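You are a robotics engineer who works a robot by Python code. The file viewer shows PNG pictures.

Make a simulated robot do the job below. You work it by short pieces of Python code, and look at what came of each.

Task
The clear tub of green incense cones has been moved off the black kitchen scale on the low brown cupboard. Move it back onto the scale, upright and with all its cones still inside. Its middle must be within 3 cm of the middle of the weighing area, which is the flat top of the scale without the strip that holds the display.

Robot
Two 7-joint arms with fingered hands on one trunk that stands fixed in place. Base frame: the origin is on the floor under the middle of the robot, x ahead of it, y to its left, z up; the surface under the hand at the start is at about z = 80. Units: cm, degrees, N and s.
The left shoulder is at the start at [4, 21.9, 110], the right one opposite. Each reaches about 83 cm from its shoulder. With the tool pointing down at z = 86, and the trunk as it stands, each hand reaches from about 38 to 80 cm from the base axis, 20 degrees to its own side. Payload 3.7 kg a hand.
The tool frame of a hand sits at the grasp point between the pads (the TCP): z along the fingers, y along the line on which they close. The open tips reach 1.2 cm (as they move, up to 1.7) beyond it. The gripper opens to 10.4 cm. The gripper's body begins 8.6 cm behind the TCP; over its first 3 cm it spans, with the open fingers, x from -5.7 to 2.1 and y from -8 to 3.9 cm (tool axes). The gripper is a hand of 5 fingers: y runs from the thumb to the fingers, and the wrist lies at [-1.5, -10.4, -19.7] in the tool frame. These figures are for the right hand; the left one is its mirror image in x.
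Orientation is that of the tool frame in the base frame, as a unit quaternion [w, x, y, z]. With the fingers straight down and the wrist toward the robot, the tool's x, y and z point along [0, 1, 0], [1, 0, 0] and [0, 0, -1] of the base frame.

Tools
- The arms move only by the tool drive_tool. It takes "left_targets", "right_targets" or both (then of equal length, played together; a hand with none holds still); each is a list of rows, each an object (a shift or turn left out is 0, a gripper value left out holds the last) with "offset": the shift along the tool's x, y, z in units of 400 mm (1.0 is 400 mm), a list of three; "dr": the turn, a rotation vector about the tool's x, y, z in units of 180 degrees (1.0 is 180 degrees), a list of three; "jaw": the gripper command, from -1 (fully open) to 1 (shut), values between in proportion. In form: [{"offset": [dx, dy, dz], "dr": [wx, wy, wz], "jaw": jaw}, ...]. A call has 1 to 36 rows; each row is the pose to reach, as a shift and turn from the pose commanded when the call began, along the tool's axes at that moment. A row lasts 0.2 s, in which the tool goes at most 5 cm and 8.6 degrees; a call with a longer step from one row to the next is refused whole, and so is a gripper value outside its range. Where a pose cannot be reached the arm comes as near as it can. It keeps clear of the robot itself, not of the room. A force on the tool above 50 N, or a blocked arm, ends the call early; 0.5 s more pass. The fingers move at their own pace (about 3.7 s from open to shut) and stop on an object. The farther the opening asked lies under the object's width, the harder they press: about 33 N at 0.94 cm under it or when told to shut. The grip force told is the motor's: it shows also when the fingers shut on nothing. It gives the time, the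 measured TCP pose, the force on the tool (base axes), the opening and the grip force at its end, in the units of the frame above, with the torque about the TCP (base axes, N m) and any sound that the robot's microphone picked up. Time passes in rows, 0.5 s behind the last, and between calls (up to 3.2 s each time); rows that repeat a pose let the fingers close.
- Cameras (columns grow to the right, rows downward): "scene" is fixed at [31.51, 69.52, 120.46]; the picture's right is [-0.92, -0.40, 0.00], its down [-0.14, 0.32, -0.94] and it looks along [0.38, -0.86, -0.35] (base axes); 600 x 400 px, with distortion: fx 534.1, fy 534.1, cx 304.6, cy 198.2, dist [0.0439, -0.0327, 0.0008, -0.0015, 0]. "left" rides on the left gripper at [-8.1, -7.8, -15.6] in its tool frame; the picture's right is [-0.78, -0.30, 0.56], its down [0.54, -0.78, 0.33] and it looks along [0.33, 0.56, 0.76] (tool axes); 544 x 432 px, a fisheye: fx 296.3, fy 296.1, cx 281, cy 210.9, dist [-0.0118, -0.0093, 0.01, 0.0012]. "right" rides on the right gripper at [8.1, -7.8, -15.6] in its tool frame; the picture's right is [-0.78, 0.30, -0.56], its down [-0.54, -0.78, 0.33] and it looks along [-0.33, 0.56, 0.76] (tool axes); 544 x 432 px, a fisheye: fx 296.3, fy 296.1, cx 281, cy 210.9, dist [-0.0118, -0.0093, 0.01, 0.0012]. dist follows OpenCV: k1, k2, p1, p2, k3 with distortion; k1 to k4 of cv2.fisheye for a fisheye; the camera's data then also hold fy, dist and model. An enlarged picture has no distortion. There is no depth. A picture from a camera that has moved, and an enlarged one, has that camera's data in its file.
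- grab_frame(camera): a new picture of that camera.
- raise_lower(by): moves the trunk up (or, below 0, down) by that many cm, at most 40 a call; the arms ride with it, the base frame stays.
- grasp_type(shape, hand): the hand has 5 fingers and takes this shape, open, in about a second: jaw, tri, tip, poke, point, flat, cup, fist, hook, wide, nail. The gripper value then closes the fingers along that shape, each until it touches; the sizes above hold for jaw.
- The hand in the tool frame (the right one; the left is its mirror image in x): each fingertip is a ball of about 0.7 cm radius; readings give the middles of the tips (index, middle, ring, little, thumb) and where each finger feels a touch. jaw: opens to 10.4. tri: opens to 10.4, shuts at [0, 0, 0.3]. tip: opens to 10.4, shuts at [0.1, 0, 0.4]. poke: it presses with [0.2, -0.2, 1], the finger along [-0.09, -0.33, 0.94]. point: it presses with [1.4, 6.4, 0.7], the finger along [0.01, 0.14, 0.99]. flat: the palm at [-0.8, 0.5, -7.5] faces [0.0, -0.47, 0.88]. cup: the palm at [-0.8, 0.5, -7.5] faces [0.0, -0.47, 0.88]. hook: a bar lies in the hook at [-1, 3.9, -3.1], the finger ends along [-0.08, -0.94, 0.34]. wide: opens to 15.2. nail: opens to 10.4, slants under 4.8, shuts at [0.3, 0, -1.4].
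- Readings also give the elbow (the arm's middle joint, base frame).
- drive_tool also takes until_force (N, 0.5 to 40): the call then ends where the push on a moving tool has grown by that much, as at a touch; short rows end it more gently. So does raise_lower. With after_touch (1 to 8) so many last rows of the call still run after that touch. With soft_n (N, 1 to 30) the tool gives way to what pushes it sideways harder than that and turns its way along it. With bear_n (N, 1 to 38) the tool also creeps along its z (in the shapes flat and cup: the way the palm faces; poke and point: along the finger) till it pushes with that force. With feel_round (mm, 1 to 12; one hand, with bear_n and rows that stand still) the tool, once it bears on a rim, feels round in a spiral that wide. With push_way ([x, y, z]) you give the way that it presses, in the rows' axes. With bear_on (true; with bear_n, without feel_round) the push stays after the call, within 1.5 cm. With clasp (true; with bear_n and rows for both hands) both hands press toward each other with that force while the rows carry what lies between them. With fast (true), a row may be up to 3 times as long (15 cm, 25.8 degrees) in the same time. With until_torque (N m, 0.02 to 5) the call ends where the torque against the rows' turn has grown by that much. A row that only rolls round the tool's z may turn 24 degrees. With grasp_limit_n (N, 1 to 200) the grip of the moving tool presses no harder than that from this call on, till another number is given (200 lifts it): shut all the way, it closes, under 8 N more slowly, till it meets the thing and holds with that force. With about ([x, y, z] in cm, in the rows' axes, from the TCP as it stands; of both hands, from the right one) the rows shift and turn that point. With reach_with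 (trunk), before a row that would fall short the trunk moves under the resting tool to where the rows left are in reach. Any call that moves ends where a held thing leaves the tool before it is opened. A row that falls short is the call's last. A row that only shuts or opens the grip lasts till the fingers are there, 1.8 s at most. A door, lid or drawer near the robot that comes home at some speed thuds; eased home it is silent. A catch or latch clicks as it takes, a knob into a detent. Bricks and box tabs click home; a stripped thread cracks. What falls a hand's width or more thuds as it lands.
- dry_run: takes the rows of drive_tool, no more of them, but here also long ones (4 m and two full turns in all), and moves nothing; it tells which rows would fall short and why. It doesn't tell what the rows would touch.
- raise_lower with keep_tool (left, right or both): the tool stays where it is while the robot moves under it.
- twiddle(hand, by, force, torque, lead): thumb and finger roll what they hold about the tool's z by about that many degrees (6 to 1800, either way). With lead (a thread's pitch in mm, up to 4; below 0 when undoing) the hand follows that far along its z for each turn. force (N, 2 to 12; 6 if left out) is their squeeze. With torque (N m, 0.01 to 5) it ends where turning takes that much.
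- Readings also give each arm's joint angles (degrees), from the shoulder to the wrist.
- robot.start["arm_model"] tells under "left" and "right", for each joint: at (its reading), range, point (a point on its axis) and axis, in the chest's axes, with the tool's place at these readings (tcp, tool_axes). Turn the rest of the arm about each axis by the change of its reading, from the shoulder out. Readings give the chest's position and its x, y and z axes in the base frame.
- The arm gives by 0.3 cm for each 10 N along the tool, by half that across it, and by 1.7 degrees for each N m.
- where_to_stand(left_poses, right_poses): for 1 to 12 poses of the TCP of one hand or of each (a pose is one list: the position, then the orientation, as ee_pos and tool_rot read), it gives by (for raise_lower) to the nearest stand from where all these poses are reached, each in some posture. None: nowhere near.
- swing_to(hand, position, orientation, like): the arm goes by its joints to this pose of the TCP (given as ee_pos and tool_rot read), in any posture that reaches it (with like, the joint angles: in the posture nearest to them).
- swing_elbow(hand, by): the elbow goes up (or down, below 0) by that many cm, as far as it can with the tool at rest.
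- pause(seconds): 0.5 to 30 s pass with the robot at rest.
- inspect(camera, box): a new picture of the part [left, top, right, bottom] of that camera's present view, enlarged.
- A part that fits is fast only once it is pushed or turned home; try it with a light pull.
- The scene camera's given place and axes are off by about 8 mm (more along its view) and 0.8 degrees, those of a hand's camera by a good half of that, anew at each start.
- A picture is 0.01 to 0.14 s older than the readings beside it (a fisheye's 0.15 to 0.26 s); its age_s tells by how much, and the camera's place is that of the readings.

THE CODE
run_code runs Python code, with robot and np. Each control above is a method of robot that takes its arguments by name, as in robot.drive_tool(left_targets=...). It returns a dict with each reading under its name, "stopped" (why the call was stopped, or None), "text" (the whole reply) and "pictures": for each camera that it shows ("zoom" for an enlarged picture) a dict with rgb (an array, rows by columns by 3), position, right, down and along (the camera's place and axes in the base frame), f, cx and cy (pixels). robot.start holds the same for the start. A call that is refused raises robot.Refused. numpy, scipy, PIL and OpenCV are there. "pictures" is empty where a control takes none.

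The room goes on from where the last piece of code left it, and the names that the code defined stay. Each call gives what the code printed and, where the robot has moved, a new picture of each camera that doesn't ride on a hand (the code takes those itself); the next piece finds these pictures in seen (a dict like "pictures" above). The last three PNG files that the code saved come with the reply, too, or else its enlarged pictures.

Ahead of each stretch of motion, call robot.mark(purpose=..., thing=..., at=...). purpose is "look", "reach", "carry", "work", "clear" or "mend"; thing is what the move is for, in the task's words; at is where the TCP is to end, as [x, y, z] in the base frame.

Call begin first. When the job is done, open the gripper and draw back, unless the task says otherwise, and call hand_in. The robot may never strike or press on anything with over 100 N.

Request:
begin()

```text
The code runs in /workdir/runs/start0.
t: 0.0
left_ee_pos: [44.22, 29.19, 105.72]
left_tool_rot: [0.0, 0.707, 0.707, 0.001]
left_contact_force: [-0.7, 0.7, 0.0]
left_ft_torque: [0.03, 0.0, 0.0]
left_opening: 10.34
left_grip_force: 0.1
left_shape: jaw
left_fingertips: [[-0.63, 5.79, 0.32], [1.04, 5.92, 0.31], [2.84, 6.04, 0.0], [4.27, 5.7, -1.94], [-0.05, -5.93, 0.15]]
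left_joint angles: [-14.9, 122.0, 30.8, 119.0, 95.7, -58.9, 49.3]
left_elbow: [10.47, 48.33, 126.16]
right_ee_pos: [53.69, -17.0, 106.55]
right_tool_rot: [0.0, 0.707, 0.707, 0.0]
right_contact_force: [0.3, 0.2, -1.0]
right_ft_torque: [-0.05, 0.03, -0.01]
right_opening: 10.37
right_grip_force: 0.1
right_shape: jaw
right_fingertips: [[0.59, 5.8, 0.33], [-1.14, 5.92, 0.41], [-2.82, 5.88, 0.04], [-4.38, 5.75, -1.89], [0.0, -5.88, 0.23]]
right_joint angles: [93.9, 39.4, -64.3, 99.4, -114.2, 96.8, -127.2]
right_elbow: [29.39, -40.91, 112.81]
trunk travel left (down, up): [-33.7, 13.4]
chest position: [0.26, 0.06, 109.99]
chest axes: [[1.0, 0.0, -0.0015], [0.0, 1.0, -0.0006], [0.0015, 0.0006, 1.0]]
at 0 s; pictures: scene
```

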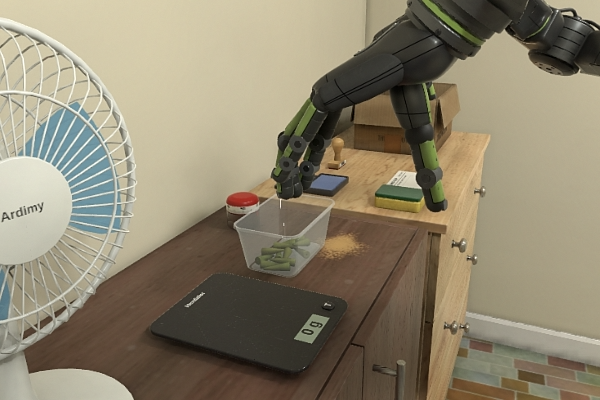

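```python
from PIL import Image
import json
print(robot.start.keys())
print(robot.start['arm_model'])
P={}
for c in ['scene','left','right']:
    r=robot.grab_frame(camera=c)
    p=r['pictures'][c]; P[c]=p
    print(c,{k:v for k,v in p.items() if k!='rgb'})
Image.fromarray(P['left']['rgb']).resize((1088,864),Image.LANCZOS).save('l0.png')
Image.fromarray(P['right']['rgb']).resize((1088,864),Image.LANCZOS).save('r0.png')
r=robot.inspect(camera='scene',box=[135,170,405,390])
z=r['pictures']['zoom']; print({k:v for k,v in z.items() if k!='rgb'}, z['rgb'].shape)
Z0=z
Image.fromarray(z['rgb']).save('z0.png')
```

```text
dict_keys(['stopped', 'text', 't', 'left_ee_pos', 'left_tool_rot', 'left_contact_force', 'left_ft_torque', 'left_opening', 'left_grip_force', 'left_shape', 'left_fingertips', 'left_joint angles', 'left_elbow', 'right_ee_pos', 'right_tool_rot', 'right_contact_force', 'right_ft_torque', 'right_opening', 'right_grip_force', 'right_shape', 'right_fingertips', 'right_joint angles', 'right_elbow', 'trunk travel left (down, up)', 'chest position', 'chest axes', 'pictures', 'arm_model'])
{'left': {'at': [-14.88, 122.0, 30.77, 119.02, 95.71, -58.9, 49.31], 'range': [[-66.0, 170.0], [-23.0, 147.0], [-147.0, 147.0], [2.0, 144.0], [-164.0, 164.0], [-115.0, 115.0], [-172.0, 172.0]], 'point': [[3.83, 15.0, 0.07], [3.83, 21.85, 0.08], [5.12, 29.92, 4.96], [10.01, 48.2, 16.74], [18.26, 43.35, 17.14], [33.34, 30.44, 15.67], [36.67, 30.44, 11.29]], 'axis': [[0.0, -1.0, -0.0006], [0.9669, 0.0001, -0.2553], [-0.1353, -0.8478, -0.5128], [0.3086, 0.4557, -0.8349], [-0.7577, 0.6484, 0.0738], [-0.6029, -0.6521, -0.4596], [-0.6053, -0.0014, 0.796]], 'slides': [False, False, False, False, False, False, False], 'tcp': [43.88, 28.97, -4.01], 'tool_axes': [[-0.001, 1.0, 0.001], [1.0, 0.001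, 0.0044], [0.0044, 0.001, -1.0]]}, 'right': {'at': [93.93, 39.44, -64.31, 99.42, -114.23, 96.82, -127.23], 'range': [[-66.0, 170.0], [-23.0, 147.0], [-147.0, 147.0], [2.0, 144.0], [-164.0, 164.0], [-115.0, 115.0], [-172.0, 172.0]], 'point': [[3.83, -15.12, 0.06], [3.83, -21.98, 0.05], [11.16, -28.02, 0.56], [29.35, -40.74, 2.7], [34.87, -34.36, 7.25], [42.98, -18.62, 16.37], [46.29, -18.62, 11.98]], 'axis': [[0.0, -1.0, -0.0006], [0.0701, 0.0006, -0.9975], [0.7704, -0.6353, 0.0538], [-0.3379, -0.3353, 0.8794], [0.4074, 0.7903, 0.4578], [-0.6351, 0.6053, -0.4798], [0.6033, 0.0007, -0.7975]], 'slides': [False, False, False, False, False, False, False], 'tcp': [53.46, -17.11, -3.33], 'tool_axes': [[-0.0002, 1.0, 0.0008], [1.0, 0.0002, 0.0018], [0.0018, 0.0008, -1.0]]}}
scene {'position': array([ 31.51,  69.52, 120.46]), 'right': array([-0.9163, -0.4006,  0.    ]), 'down': array([-0.139 ,  0.318 , -0.9378]), 'along': array([ 0.3757, -0.8593, -0.3471]), 'f': 534.1, 'cx': 304.6, 'cy': 198.2, 'fy': 534.1, 'dist': array([ 0.0439, -0.0327,  0.0008, -0.0015,  0.    ]), 'model': 'radial', 'age_s': 0.025}
left {'position': array([ 36.38,  20.84, 121.3 ]), 'right': array([-0.2942, -0.7758, -0.5582]), 'down': array([-0.7766,  0.5345, -0.3335]), 'along': array([ 0.5571,  0.3354, -0.7597]), 'f': 296.3, 'cx': 281.0, 'cy': 210.9, 'fy': 296.1, 'dist': array([-0.0118, -0.0093,  0.01  ,  0.0012]), 'model': 'fisheye', 'age_s': 0.211}
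right {'position': array([ 45.98,  -8.92, 121.98]), 'right': array([ 0.2982, -0.7751,  0.557 ]), 'down': array([-0.7763, -0.5364, -0.3308]), 'along': array([ 0.5552, -0.3338, -0.7618]), 'f': 296.3, 'cx': 281.0, 'cy': 210.9, 'fy': 296.1, 'dist': array([-0.0118, -0.0093,  0.01  ,  0.0012]), 'model': 'fisheye', 'age_s': 0.197}
{'position': array([ 31.51,  69.52, 120.46]), 'right': array([-0.9163, -0.4006,  0.    ]), 'down': array([-0.139 ,  0.318 , -0.9378]), 'along': array([ 0.3757, -0.8593, -0.3471]), 'f': 966.0, 'cx': 361.7, 'cy': 50.9, 'age_s': 0.025} (396, 600, 3)
at 0 s; pictures: l0.png, r0.png, z0.png
```

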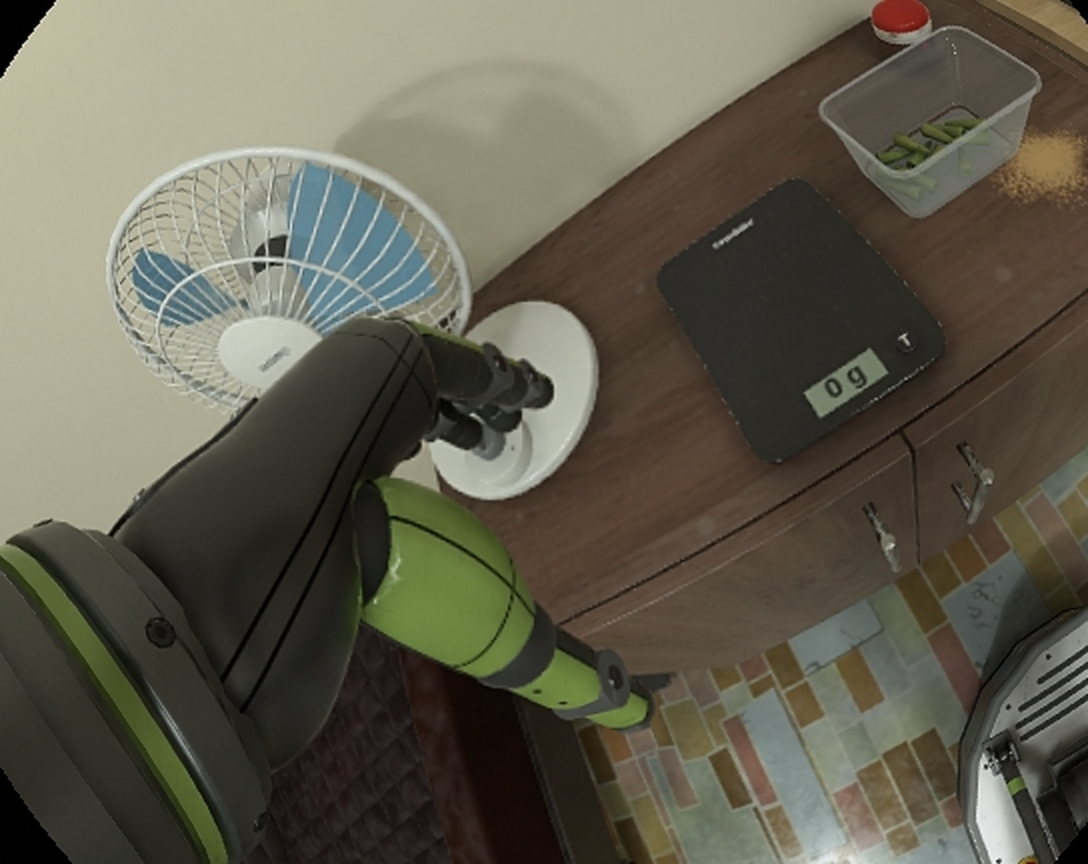

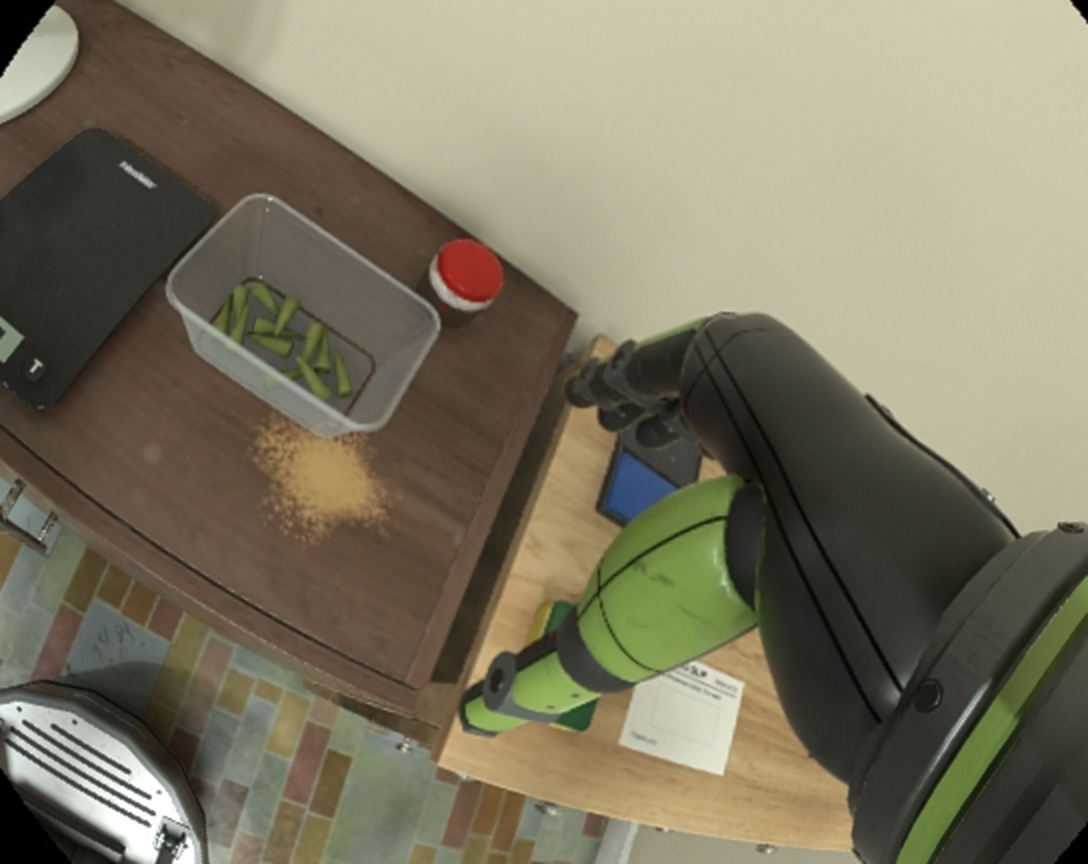

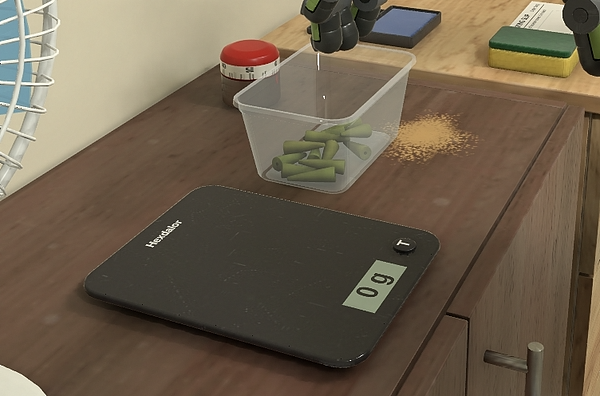

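```python
import cv2
def zoom(cam,box,name,scale=2):
    z=robot.inspect(camera=cam,box=box)['pictures']['zoom']
    im=Image.fromarray(z['rgb']); im=im.resize((im.width*scale,im.height*scale),Image.LANCZOS); im.save(name)
    print(name,z['rgb'].shape,{k:v for k,v in z.items() if k!='rgb'})
    return z
Zs=zoom('scene',[215,180,350,290],'zs.png')
Zl=zoom('left',[395,0,535,120],'zl.png')
Zr=zoom('right',[70,85,260,230],'zr.png')
```

```text
zs.png (396, 600, 3) {'position': array([ 31.51,  69.52, 120.46]), 'right': array([-0.9163, -0.4006,  0.    ]), 'down': array([-0.139 ,  0.318 , -0.9378]), 'along': array([ 0.3757, -0.8593, -0.3471]), 'f': 1924.9, 'cx': 379.2, 'cy': 65.4, 'age_s': 0.025}
zl.png (544, 544, 3) {'position': array([ 36.38,  20.84, 121.3 ]), 'right': array([-0.2942, -0.7758, -0.5582]), 'down': array([-0.7766,  0.5345, -0.3335]), 'along': array([ 0.5571,  0.3354, -0.7597]), 'f': 300.7, 'cx': -101.1, 'cy': 644.7, 'age_s': 0.211}
zr.png (544, 544, 3) {'position': array([ 45.98,  -8.92, 121.98]), 'right': array([ 0.2982, -0.7751,  0.557 ]), 'down': array([-0.7763, -0.5364, -0.3308]), 'along': array([ 0.5552, -0.3338, -0.7618]), 'f': 617.4, 'cx': 587.6, 'cy': 422.8, 'age_s': 0.197}
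at 0 s; pictures: zs.png, zl.png, zr.png
```

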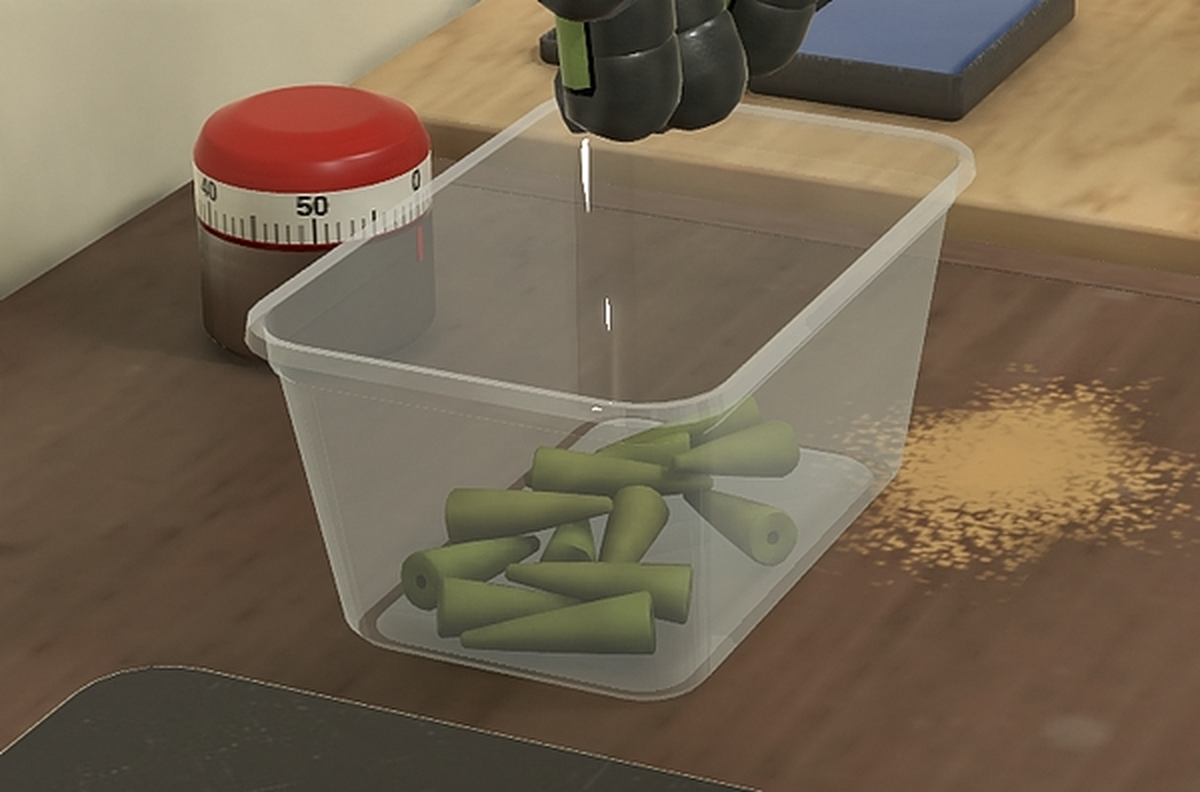

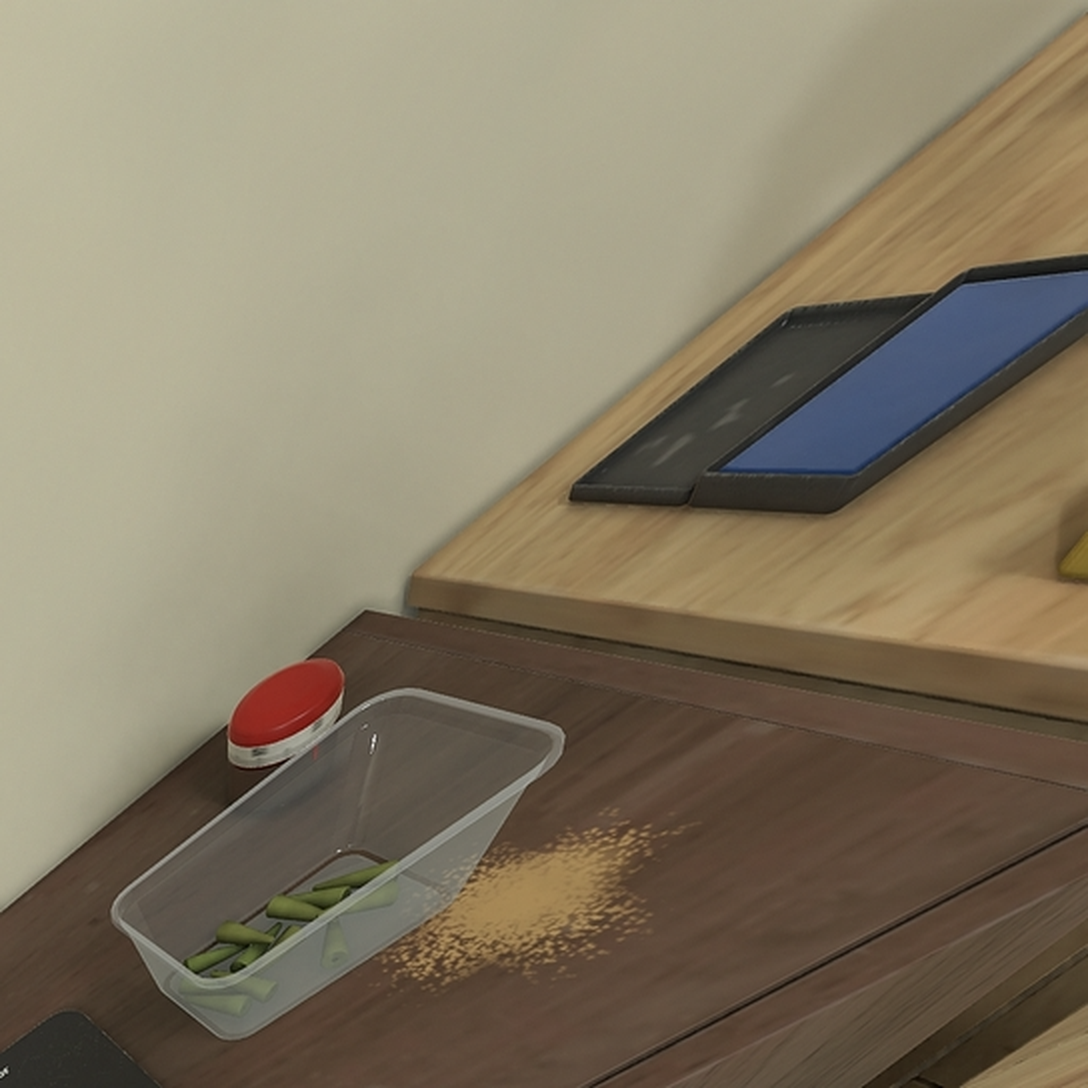

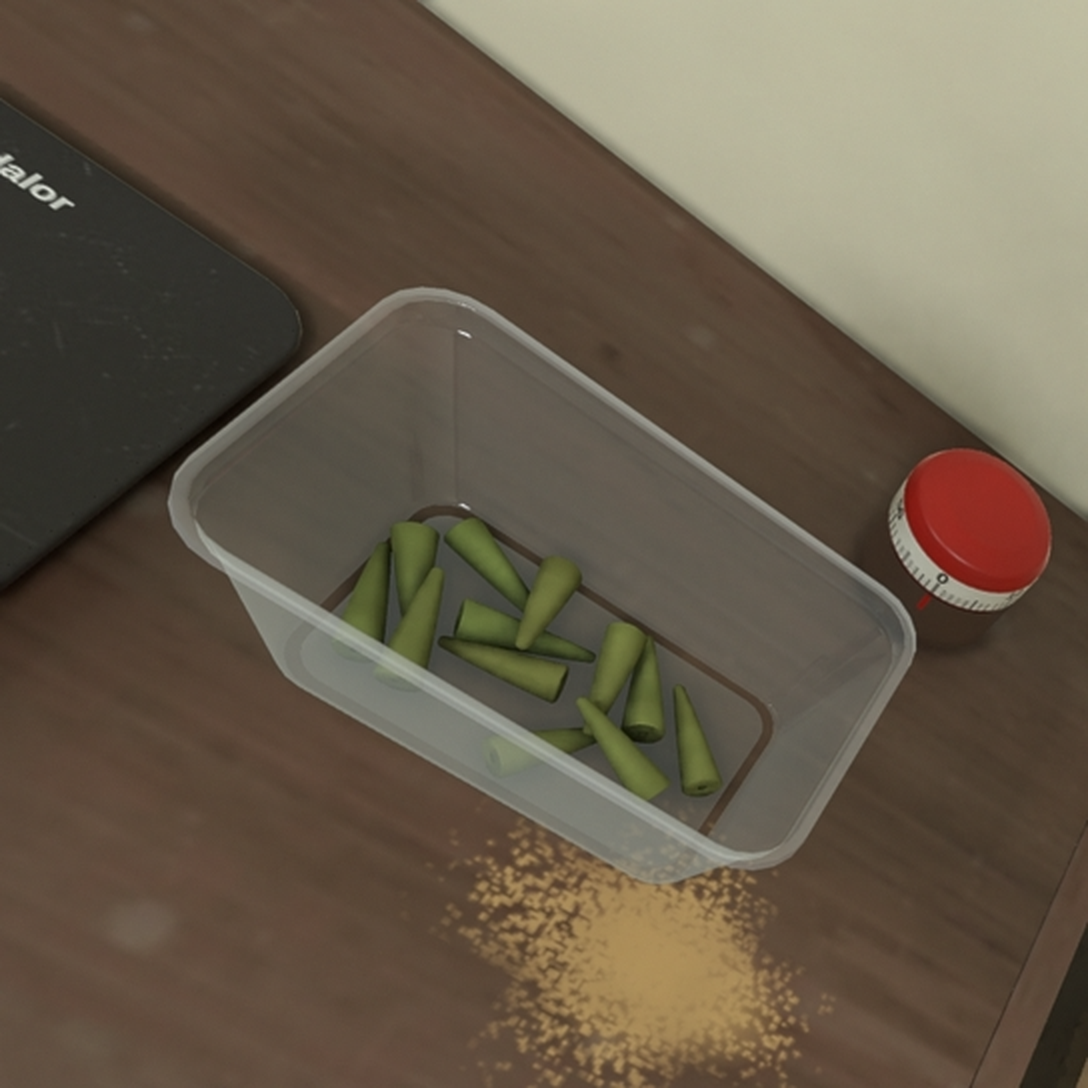

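```python
def ray(p,u,v):
    fx=p['f']; fy=p.get('fy',fx)
    K=np.array([[fx,0,p['cx']],[0,fy,p['cy']],[0,0,1.]])
    pt=np.array([[[u,v]]],float)
    m=p.get('model')
    if m=='fisheye': x,y=cv2.fisheye.undistortPoints(pt,K,np.array(p['dist'],float))[0,0]
    elif m=='radial': x,y=cv2.undistortPoints(pt,K,np.array(p['dist'],float))[0,0]
    else: x,y=(u-p['cx'])/fx,(v-p['cy'])/fy
    d=x*np.array(p['right'])+y*np.array(p['down'])+np.array(p['along'])
    return np.array(p['position'],float),d/np.linalg.norm(d)
def proj(p,X):
    X=np.atleast_2d(np.array(X,float))-np.array(p['position'])
    C=np.stack([X@np.array(p['right']),X@np.array(p['down']),X@np.array(p['along'])],1)
    fx=p['f']; fy=p.get('fy',fx)
    K=np.array([[fx,0,p['cx']],[0,fy,p['cy']],[0,0,1.]])
    m=p.get('model')
    if m=='fisheye': return cv2.fisheye.projectPoints(C[None],np.zeros(3),np.zeros(3),K,np.array(p['dist'],float))[0][0]
    if m=='radial': return cv2.projectPoints(C,np.zeros(3),np.zeros(3),K,np.array(p['dist'],float))[0][:,0]
    return np.stack([C[:,0]/C[:,2]*fx+p['cx'],C[:,1]/C[:,2]*fy+p['cy']],1)
def tri(rs):
    A=np.zeros((3,3));b=np.zeros(3)
    for o,d in rs:
        M=np.eye(3)-np.outer(d,d);A+=M;b+=M@o
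    X=np.linalg.solve(A,b)
    return X.round(2),[round(float(np.linalg.norm(np.cross(X-o,d))),2) for o,d in rs]
def onz(r,z):
    o,d=r; return (o+d*(z-o[2])/d[2]).round(2)
h=lambda p,u,v: ray(p,(u-0.5)/2,(v-0.5)/2)
print('rim far-left',tri([h(Zs,252,318),h(Zl,115,905),h(Zr,425,290)]))
print('rim near-left',tri([h(Zs,695,412),h(Zl,212,982),h(Zr,172,495)]))
print('rim near-right',tri([h(Zs,965,148),h(Zl,562,730),h(Zr,765,860)]))
print('rim far-right',tri([h(Zl,405,690),h(Zr,912,630)]))
print('bottom near-left',tri([h(Zs,675,697),h(Zl,230,1038),h(Zr,287,672)]))
print('timer top',tri([h(Zs,312,115),h(Zl,287,695),h(Zr,980,515)]))
print('T button',tri([ray(Z0,404,244),h(P['left'],906,341),h(P['right'],35,367)]))
print('logo',tri([ray(Z0,164,233),h(P['left'],733,233),h(P['right'],138,175)]))
print('stain',tri([h(Zs,1075,733),h(P['left'],1003,273),h(Zr,140,925)]))
print('cupboard corner',tri([h(Zl,366,610),h(P['right'],578,316)]))
```

```text
rim far-left (array([71.71,  4.53, 88.23]), [0.02, 0.05, 0.05])
rim near-left (array([61.8 ,  4.63, 88.1 ]), [0.5, 0.25, 0.29])
rim near-right (array([ 61.93, -11.84,  88.14]), [0.3, 0.32, 0.02])
rim far-right (array([ 71.38, -12.03,  88.2 ]), [0.29, 0.29])
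bottom near-left (array([63.07,  2.57, 80.02]), [0.28, 0.5, 0.26])
timer top (array([ 79.84, -12.09,  86.02]), [0.07, 0.05, 0.02])
T button (array([53.8 , 11.19, 82.13]), [0.21, 0.17, 0.07])
logo (array([71.32, 16.64, 81.95]), [0.24, 0.24, 0.04])
stain (array([54.53,  0.56, 80.07]), [0.2, 0.19, 0.03])
cupboard corner (array([ 88.95, -24.61,  80.02]), [0.03, 0.03])
at 0 s; pictures: none, as the robot has not moved
```

```python
def ortho(p,z,xr,yr,s=30,grid=True):
    xs=np.arange(xr[1],xr[0],-1/s); ys=np.arange(yr[1],yr[0],-1/s)
    Y,X=np.meshgrid(ys,xs)
    uv=proj(p,np.stack([X.ravel(),Y.ravel(),np.full(X.size,z)],1)).reshape(X.shape+(2,)).astype(np.float32)
    im=cv2.remap(np.ascontiguousarray(p['rgb']),uv[...,0],uv[...,1],cv2.INTER_CUBIC)
    if grid:
        ov=im.copy()
        for x in range(int(np.ceil(xr[0])),int(xr[1])+1):
            if x%2==0:
                r=int(round((xr[1]-x)*s)); cv2.line(ov,(0,r),(im.shape[1],r),(0,255,255),1); cv2.putText(im,str(x),(2,r-2),0,0.45,(255,255,0),1);cv2.putText(ov,str(x),(2,r-2),0,0.45,(255,255,0),1)
        for y in range(int(np.ceil(yr[0])),int(yr[1])+1):
            if y%2==0:
                c=int(round((yr[1]-y)*s)); cv2.line(ov,(c,0),(c,im.shape[0]),(0,255,255),1); cv2.putText(im,str(y),(c+2,12),0,0.45,(255,255,0),1);cv2.putText(ov,str(y),(c+2,12),0,0.45,(255,255,0),1)
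        im=cv2.addWeighted(im,0.75,ov,0.25,0)
    return im
Zl2=robot.inspect(camera='left',box=[320,80,480,240])['pictures']['zoom']
Image.fromarray(ortho(Zr,88.2,(56,84),(-18,10),35)).save('o1.png')
Image.fromarray(ortho(Zl2,81.95,(48,78),(2,30),32)).save('o2.png')
Image.fromarray(np.hstack([ortho(Z0,81.95,(48,78),(2,30),22),ortho(P['right'],81.95,(48,78),(2,30),22)])).save('o3.png')
```

```text
at 0 s; pictures: o1.png, o2.png, o3.png
```

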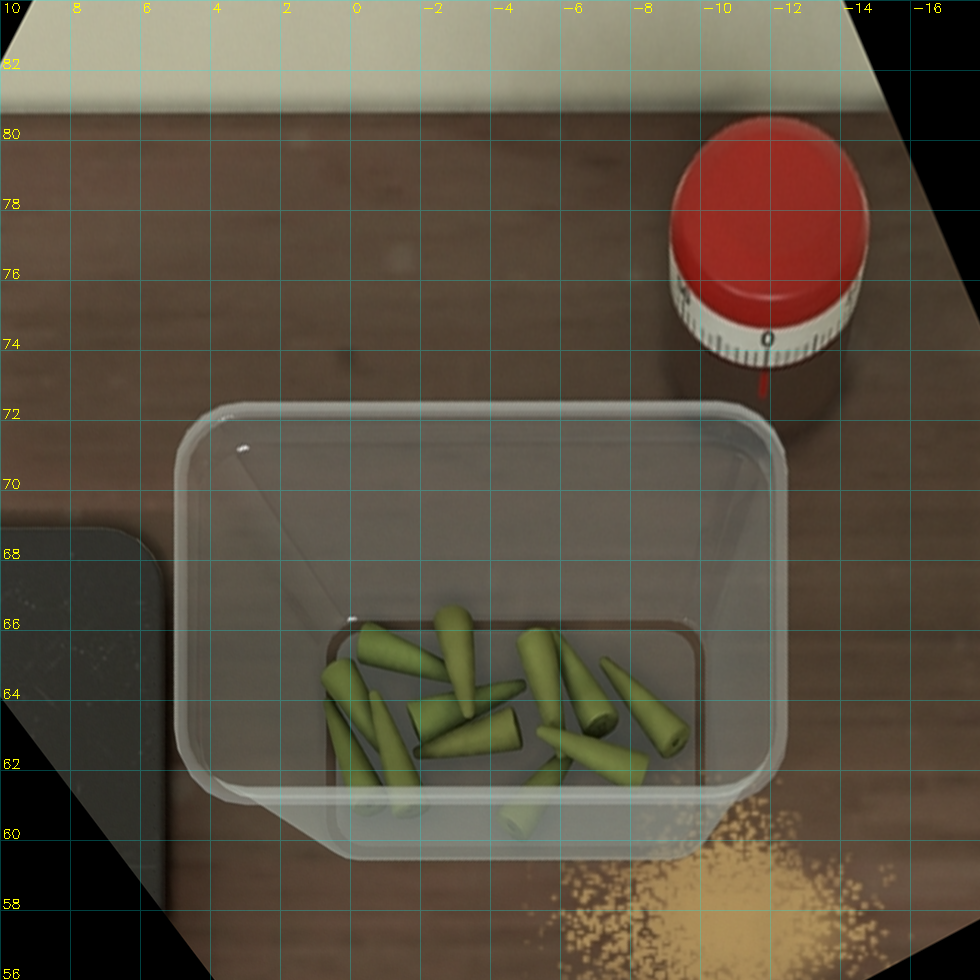

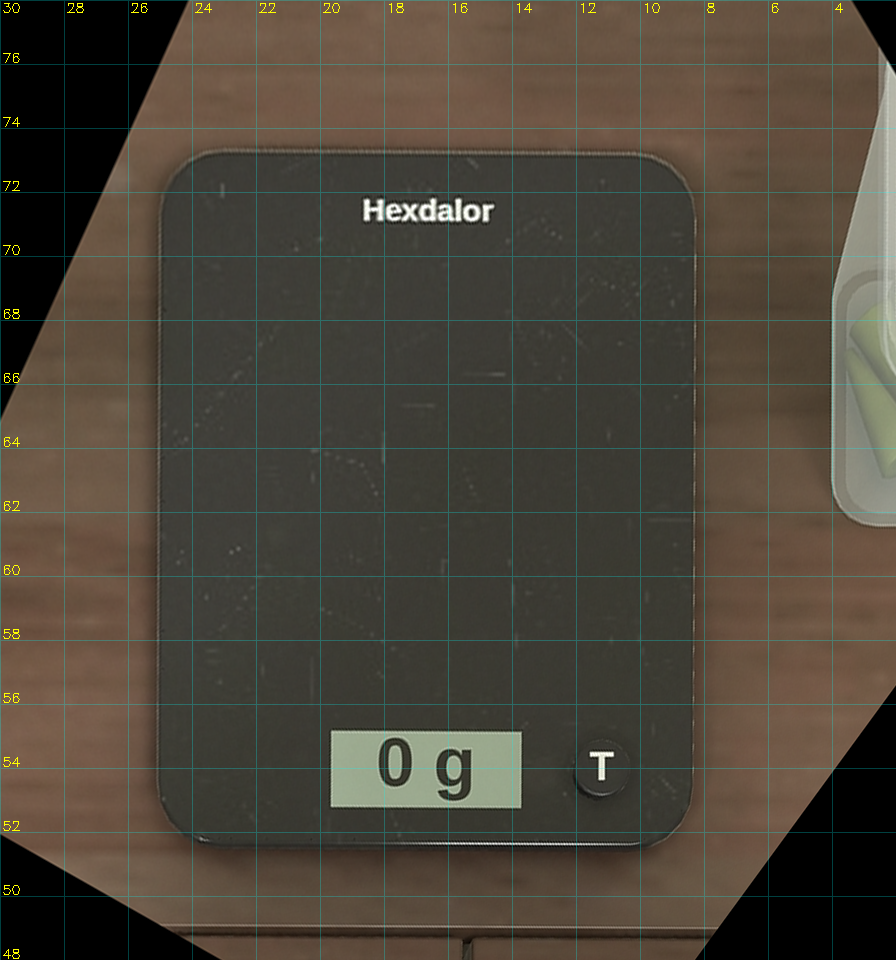

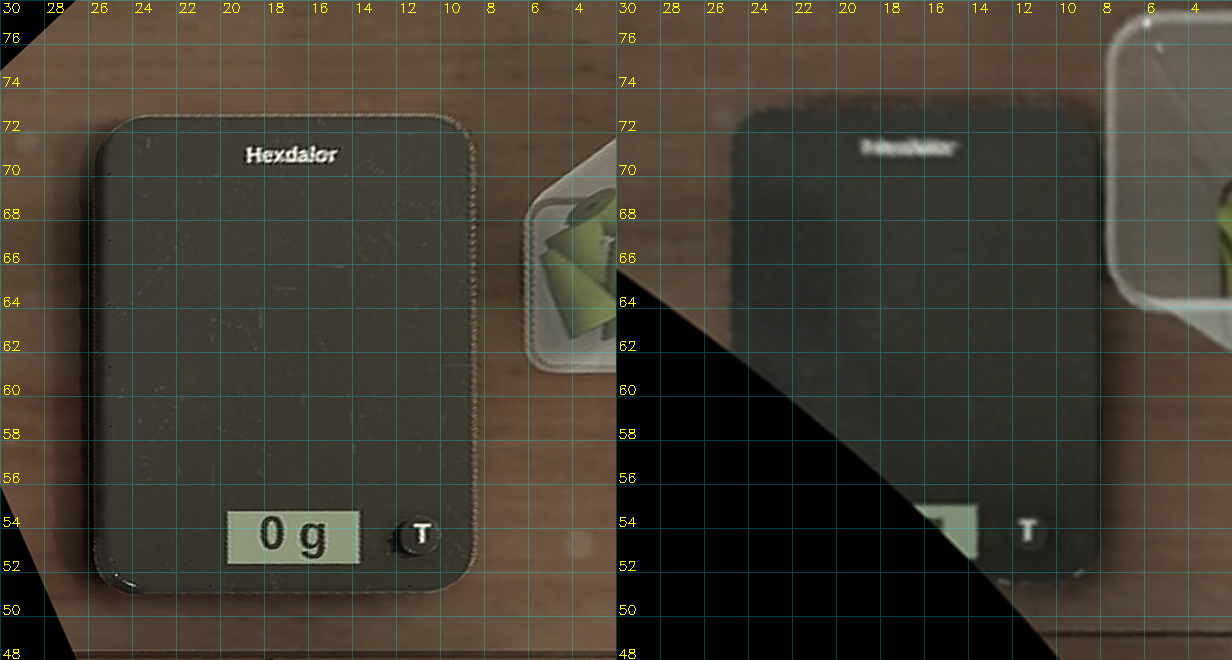

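```python
from scipy.spatial.transform import Rotation as Rot, Slerp
Zh=zoom('scene',[250,30,480,230],'zh.png')
print('fan hub',tri([ray(P['scene'],22,212),h(P['left'],274,359)]))
# side view of left hand in plane y=29 
def side(p,y,xr,zr,s=40):
    xs=np.arange(xr[1],xr[0],-1/s); zs=np.arange(zr[1],zr[0],-1/s)
    X,Z=np.meshgrid(xs,zs)
    uv=proj(p,np.stack([X.ravel(),np.full(X.size,y),Z.ravel()],1)).reshape(X.shape+(2,)).astype(np.float32)
    im=cv2.remap(np.ascontiguousarray(p['rgb']),uv[...,0],uv[...,1],cv2.INTER_CUBIC)
    ov=im.copy()
    for x in range(int(np.ceil(xr[0])),int(xr[1])+1):
        c=int(round((xr[1]-x)*s)); cv2.line(ov,(c,0),(c,im.shape[0]),(0,255,255),1)
        for I in (im,ov): cv2.putText(I,str(x),(c+2,12),0,0.4,(255,0,0),1)
    for z in range(int(np.ceil(zr[0])),int(zr[1])+1):
        r=int(round((zr[1]-z)*s)); cv2.line(ov,(0,r),(im.shape[1],r),(0,255,255),1)
        for I in (im,ov): cv2.putText(I,str(z),(2,r-2),0,0.4,(255,0,0),1)
    return cv2.addWeighted(im,0.8,ov,0.2,0)
Image.fromarray(side(Zh,28.9,(34,54),(102,120),45)).save('side.png')
def q2R(q): return Rot.from_quat([q[1],q[2],q[3],q[0]])
def R2q(R): q=R.as_quat(); return [float(q[3]),float(q[0]),float(q[1]),float(q[2])]
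Rdown=Rot.from_matrix(np.array([[0,1,0],[1,0,0],[0,0,-1.]]).T)
def Rt(roll=0,yaw=0,pitch=0): return Rot.from_euler('z',yaw,degrees=True)*Rot.from_euler('y',-pitch,degrees=True)*Rot.from_euler('x',roll,degrees=True)*Rdown
cur_p=np.array(robot.start['right_ee_pos'],float); cur_R=q2R(robot.start['right_tool_rot'])
def row(p,R,jaw=None,p0=None,R0=None):
    p0=cur_p if p0 is None else p0; R0=cur_R if R0 is None else R0
    d={'offset':[float(v) for v in R0.inv().apply(np.array(p,float)-p0)/40],'dr':[float(v) for v in (R0.inv()*R).as_rotvec()/np.pi]}
    if jaw is not None: d['jaw']=float(jaw)
    return d
for roll in (0,12,16,20):
    R=Rt(roll); print(roll,R.as_matrix()[:,2].round(2))
    rows=[row(p,R) for p in [(66.85,-3.3,94),(66.85,-3.3,87),(66.85,-3.3,93),(64.7,17.1,93),(64.7,17.1,88.8),(64.7,16,96)]]
    print(robot.dry_run(right_targets=rows)['text'])
```

```text
zh.png (396, 600, 3) {'position': array([ 31.51,  69.52, 120.46]), 'right': array([-0.9163, -0.4006,  0.    ]), 'down': array([-0.139 ,  0.318 , -0.9378]), 'along': array([ 0.3757, -0.8593, -0.3471]), 'f': 1060.0, 'cx': 180.5, 'cy': 332.5, 'age_s': 0.025}
fan hub (array([ 64.4 ,  44.8 , 106.36]), [0.21, 0.21])
0 [ 0.  0. -1.]
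right hand would fall short: row 4, 5, 6 (row 4: joint 2 at its end (1 is at the shoulder); short by 3.5 cm and 0.0 degrees; no clear posture reaches the last pose from here; it does with the tool turned by [21.0, -21.0, 0.0] degrees about the base axes; with reach_with the robot looks for a place from which the rows are in reach)
right fingertips at the last pose, as now bent (base frame): [[70.5, 16.6, 95.7], [70.6, 14.9, 95.6], [70.6, 13.2, 96.0], [70.4, 11.7, 97.9], [58.8, 16.0, 95.8]]
12 [ 0.    0.21 -0.98]
every row is in reach
right fingertips at the last pose, as now bent (base frame): [[70.5, 16.6, 95.8], [70.6, 15.0, 95.3], [70.6, 13.2, 95.4], [70.4, 11.4, 96.9], [58.8, 16.0, 95.8]]
16 [ 0.    0.28 -0.96]
every row is in reach
right fingertips at the last pose, as now bent (base frame): [[70.5, 16.6, 95.8], [70.6, 15.0, 95.3], [70.6, 13.3, 95.2], [70.4, 11.3, 96.6], [58.8, 16.0, 95.8]]
20 [ 0.    0.34 -0.94]
every row is in reach
right fingertips at the last pose, as now bent (base frame): [[70.5, 16.6, 95.9], [70.6, 15.1, 95.2], [70.6, 13.3, 95.0], [70.4, 11.3, 96.3], [58.8, 16.0, 95.8]]
at 0 s; pictures: scene, zh.png, side.png
```

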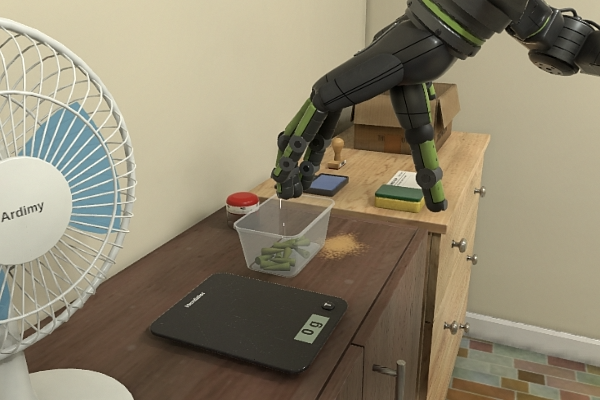

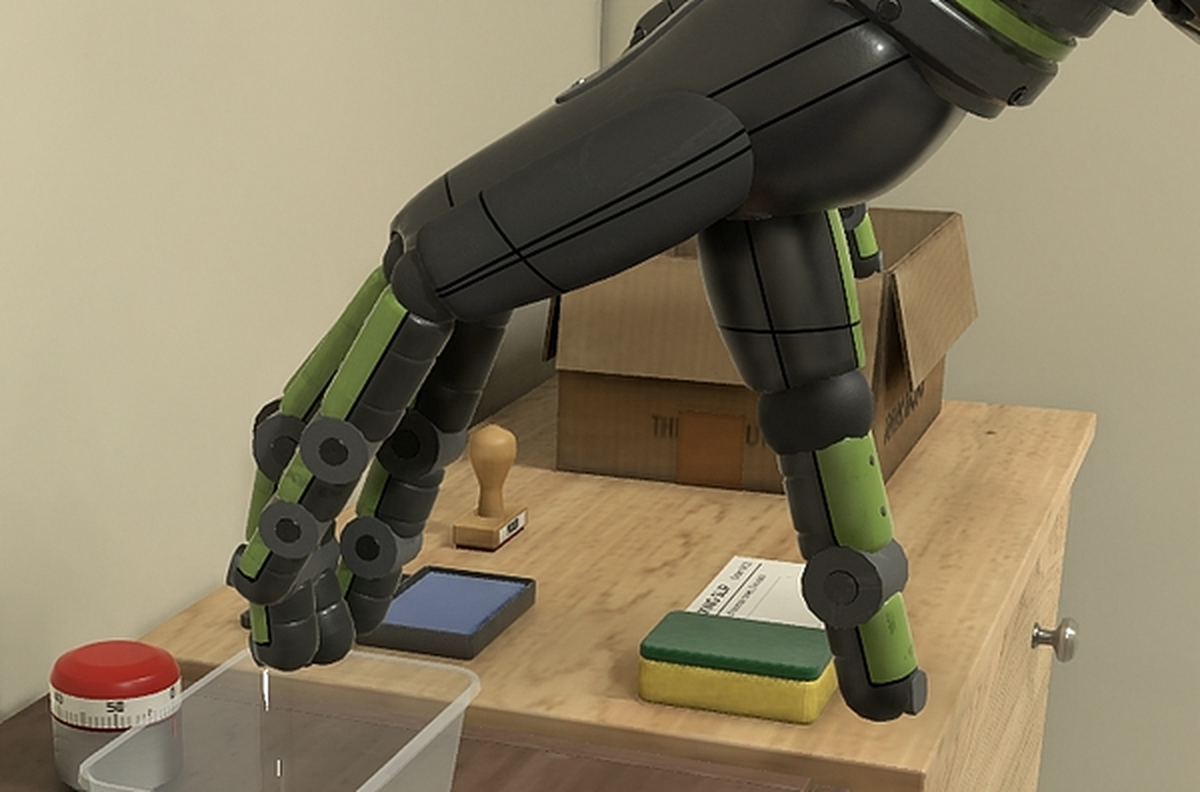

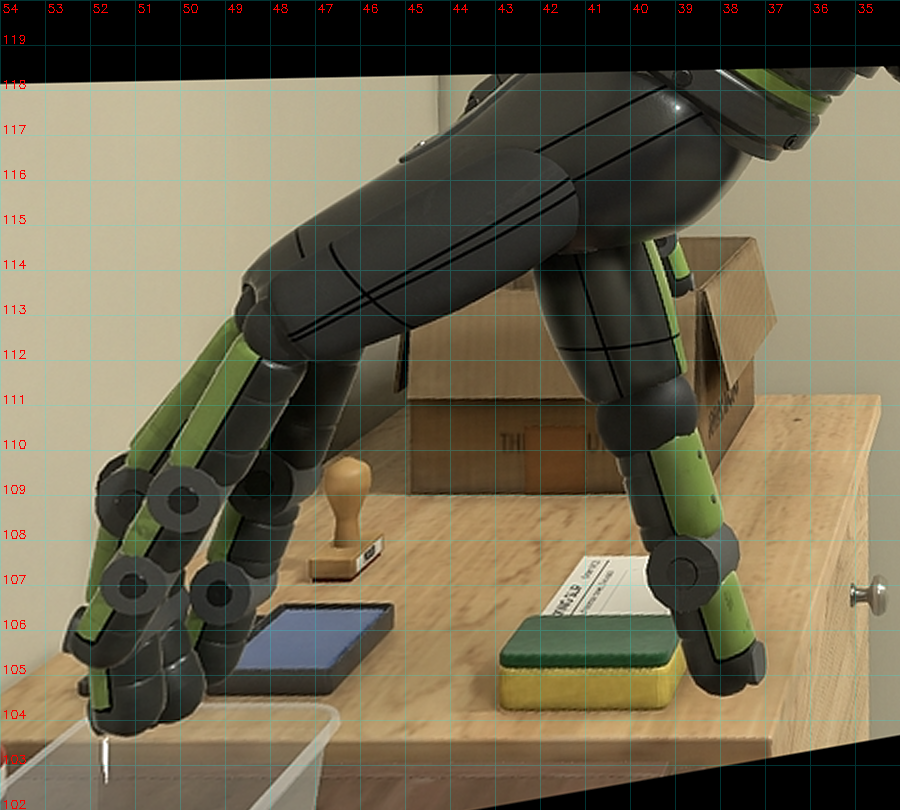

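```python
robot.mark(purpose='reach',thing='clear tub of green incense cones',at=[66.85,-3.4,87.2])
r=robot.grasp_type(shape='wide',hand='right'); print(r['text'])
```

```text
t: 0.9
left_ee_pos: [44.24, 29.21, 105.7]
left_tool_rot: [0.0, 0.707, 0.707, 0.0]
left_contact_force: [0.1, 0.4, 0.3]
left_ft_torque: [-0.01, 0.02, -0.01]
left_opening: 10.34
left_grip_force: 0.0
left_shape: jaw
left_fingertips: [[-0.63, 5.79, 0.32], [1.04, 5.92, 0.31], [2.84, 6.04, 0.0], [4.27, 5.7, -1.94], [-0.05, -5.93, 0.15]]
left_joint angles: [-14.9, 122.0, 30.8, 118.9, 95.8, -58.9, 49.2]
left_elbow: [10.47, 48.33, 126.16]
right_ee_pos: [53.71, -16.98, 106.55]
right_tool_rot: [0.001, 0.707, 0.707, -0.001]
right_contact_force: [0.6, 0.2, 0.5]
right_ft_torque: [0.01, 0.01, -0.01]
right_opening: 15.07
right_grip_force: 0.0
right_shape: wide
right_fingertips: [[0.58, 8.11, -1.37], [-1.21, 8.25, -1.22], [-2.76, 8.21, -1.6], [-4.47, 7.53, -3.37], [-0.16, -8.29, -1.52]]
right_joint angles: [94.0, 39.4, -64.3, 99.3, -114.2, 96.9, -127.3]
right_elbow: [29.58, -40.4, 112.78]
trunk travel left (down, up): [-33.7, 13.4]
chest position: [0.26, 0.06, 109.99]
chest axes: [[1.0, 0.0, -0.0015], [0.0, 1.0, -0.0006], [0.0015, 0.0006, 1.0]]
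at 1 s; pictures: scene
```

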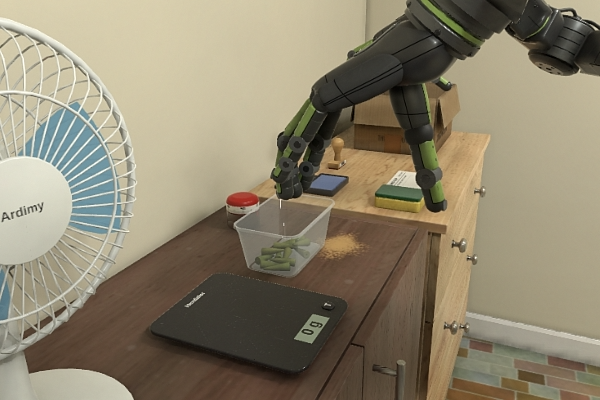

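```python
def ease(t): return t*t*(3-2*t)
def bez(pts,t):
    pts=[np.array(p,float) for p in pts]
    while len(pts)>1: pts=[(1-t)*a+t*b for a,b in zip(pts[:-1],pts[1:])]
    return pts[0]
def path_rows(ctrl,R1,n,jaw=None,rot_end=0.85):
    ts=np.linspace(0,1,400); C=np.array([bez([cur_p]+list(ctrl),t) for t in ts])
    s=np.r_[0,np.cumsum(np.linalg.norm(np.diff(C,axis=0),axis=1))]; s/=s[-1]
    sl=Slerp([0,1],Rot.concatenate([cur_R,R1])); rows=[]
    for i in range(1,n+1):
        u=ease(i/n); p=np.array([np.interp(u,s,C[:,k]) for k in range(3)])
        rows.append(row(p,sl(ease(min(1,i/n/rot_end))),jaw))
    return rows
def show(r):
    for k in r:
        if k.startswith('right') or k in('t','stopped','chest position') or 'sound' in k: print(k,r[k])
RG=Rt(16)
goal=np.array([66.85,-3.4,89.6])
rows=path_rows([(62,-8.5,103),(66.85,-3.4,98),goal],RG,12,jaw=-0.86)
print(robot.dry_run(right_targets=rows)['text'])
r=robot.drive_tool(right_targets=rows); print(r['text'])
cur_p=goal.copy(); cur_R=RG
p1=robot.grab_frame(camera='right')['pictures']['right']
Image.fromarray(p1['rgb']).resize((1088,864),Image.LANCZOS).save('r1.png')
Zs1=zoom('scene',[200,140,380,290],'zs.png')
Zl1=zoom('left',[395,0,530,120],'zl.png')
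```

```text
every row is in reach
right fingertips at the last pose, as now bent (base frame): [[75.0, -3.2, 91.1], [75.0, -4.8, 90.4], [75.0, -6.6, 90.3], [74.3, -8.7, 91.6], [58.5, -4.0, 91.0]]
t: 4.3
left_ee_pos: [44.2, 29.1, 105.74]
left_tool_rot: [0.0, 0.707, 0.707, 0.0]
left_contact_force: [-0.4, 0.2, 0.9]
left_ft_torque: [0.01, 0.01, 0.0]
left_opening: 10.34
left_grip_force: 0.1
left_shape: jaw
left_fingertips: [[-0.63, 5.79, 0.32], [1.04, 5.92, 0.31], [2.84, 6.04, 0.0], [4.27, 5.7, -1.94], [-0.05, -5.93, 0.15]]
left_joint angles: [-14.8, 122.0, 30.8, 119.0, 95.8, -58.9, 49.3]
left_elbow: [10.47, 48.33, 126.16]
right_ee_pos: [66.83, -3.43, 89.26]
right_tool_rot: [-0.099, 0.699, 0.701, 0.097]
right_contact_force: [0.7, 1.0, 0.6]
right_ft_torque: [0.02, -0.03, 0.01]
right_opening: 14.12
right_grip_force: 0.1
right_shape: wide
right_fingertips: [[0.56, 7.62, -0.86], [-1.09, 7.83, -0.82], [-2.84, 7.9, -1.28], [-4.37, 7.21, -3.34], [0.01, -7.73, -0.96]]
right_joint angles: [77.5, 17.6, -70.4, 65.9, -125.1, 62.9, -127.0]
right_elbow: [34.29, -29.81, 104.15]
right joints allow a turn about the tool's z of: [60.0, -30.0]
trunk travel left (down, up): [-33.7, 13.4]
chest position: [0.17, 0.17, 109.9]
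chest axes: [[1.0, 0.0, -0.002], [0.0, 1.0, -0.0012], [0.002, 0.0012, 1.0]]
zs.png (396, 600, 3) {'position': array([ 31.51,  69.52, 120.46]), 'right': array([-0.9163, -0.4006,  0.    ]), 'down': array([-0.139 ,  0.318 , -0.9378]), 'along': array([ 0.3757, -0.8593, -0.3471]), 'f': 1410.6, 'cx': 338.1, 'cy': 153.6, 'age_s': 0.044}
zl.png (544, 544, 3) {'position': array([ 36.46,  20.93, 121.33]), 'right': array([-0.2952, -0.7767, -0.5565]), 'down': array([-0.7771,  0.534 , -0.3331]), 'along': array([ 0.5558,  0.3341, -0.7613]), 'f': 488.2, 'cx': -205.7, 'cy': 671.3, 'age_s': 0.197}
at 4 s; pictures: scene, r1.png, zs.png, zl.png
```

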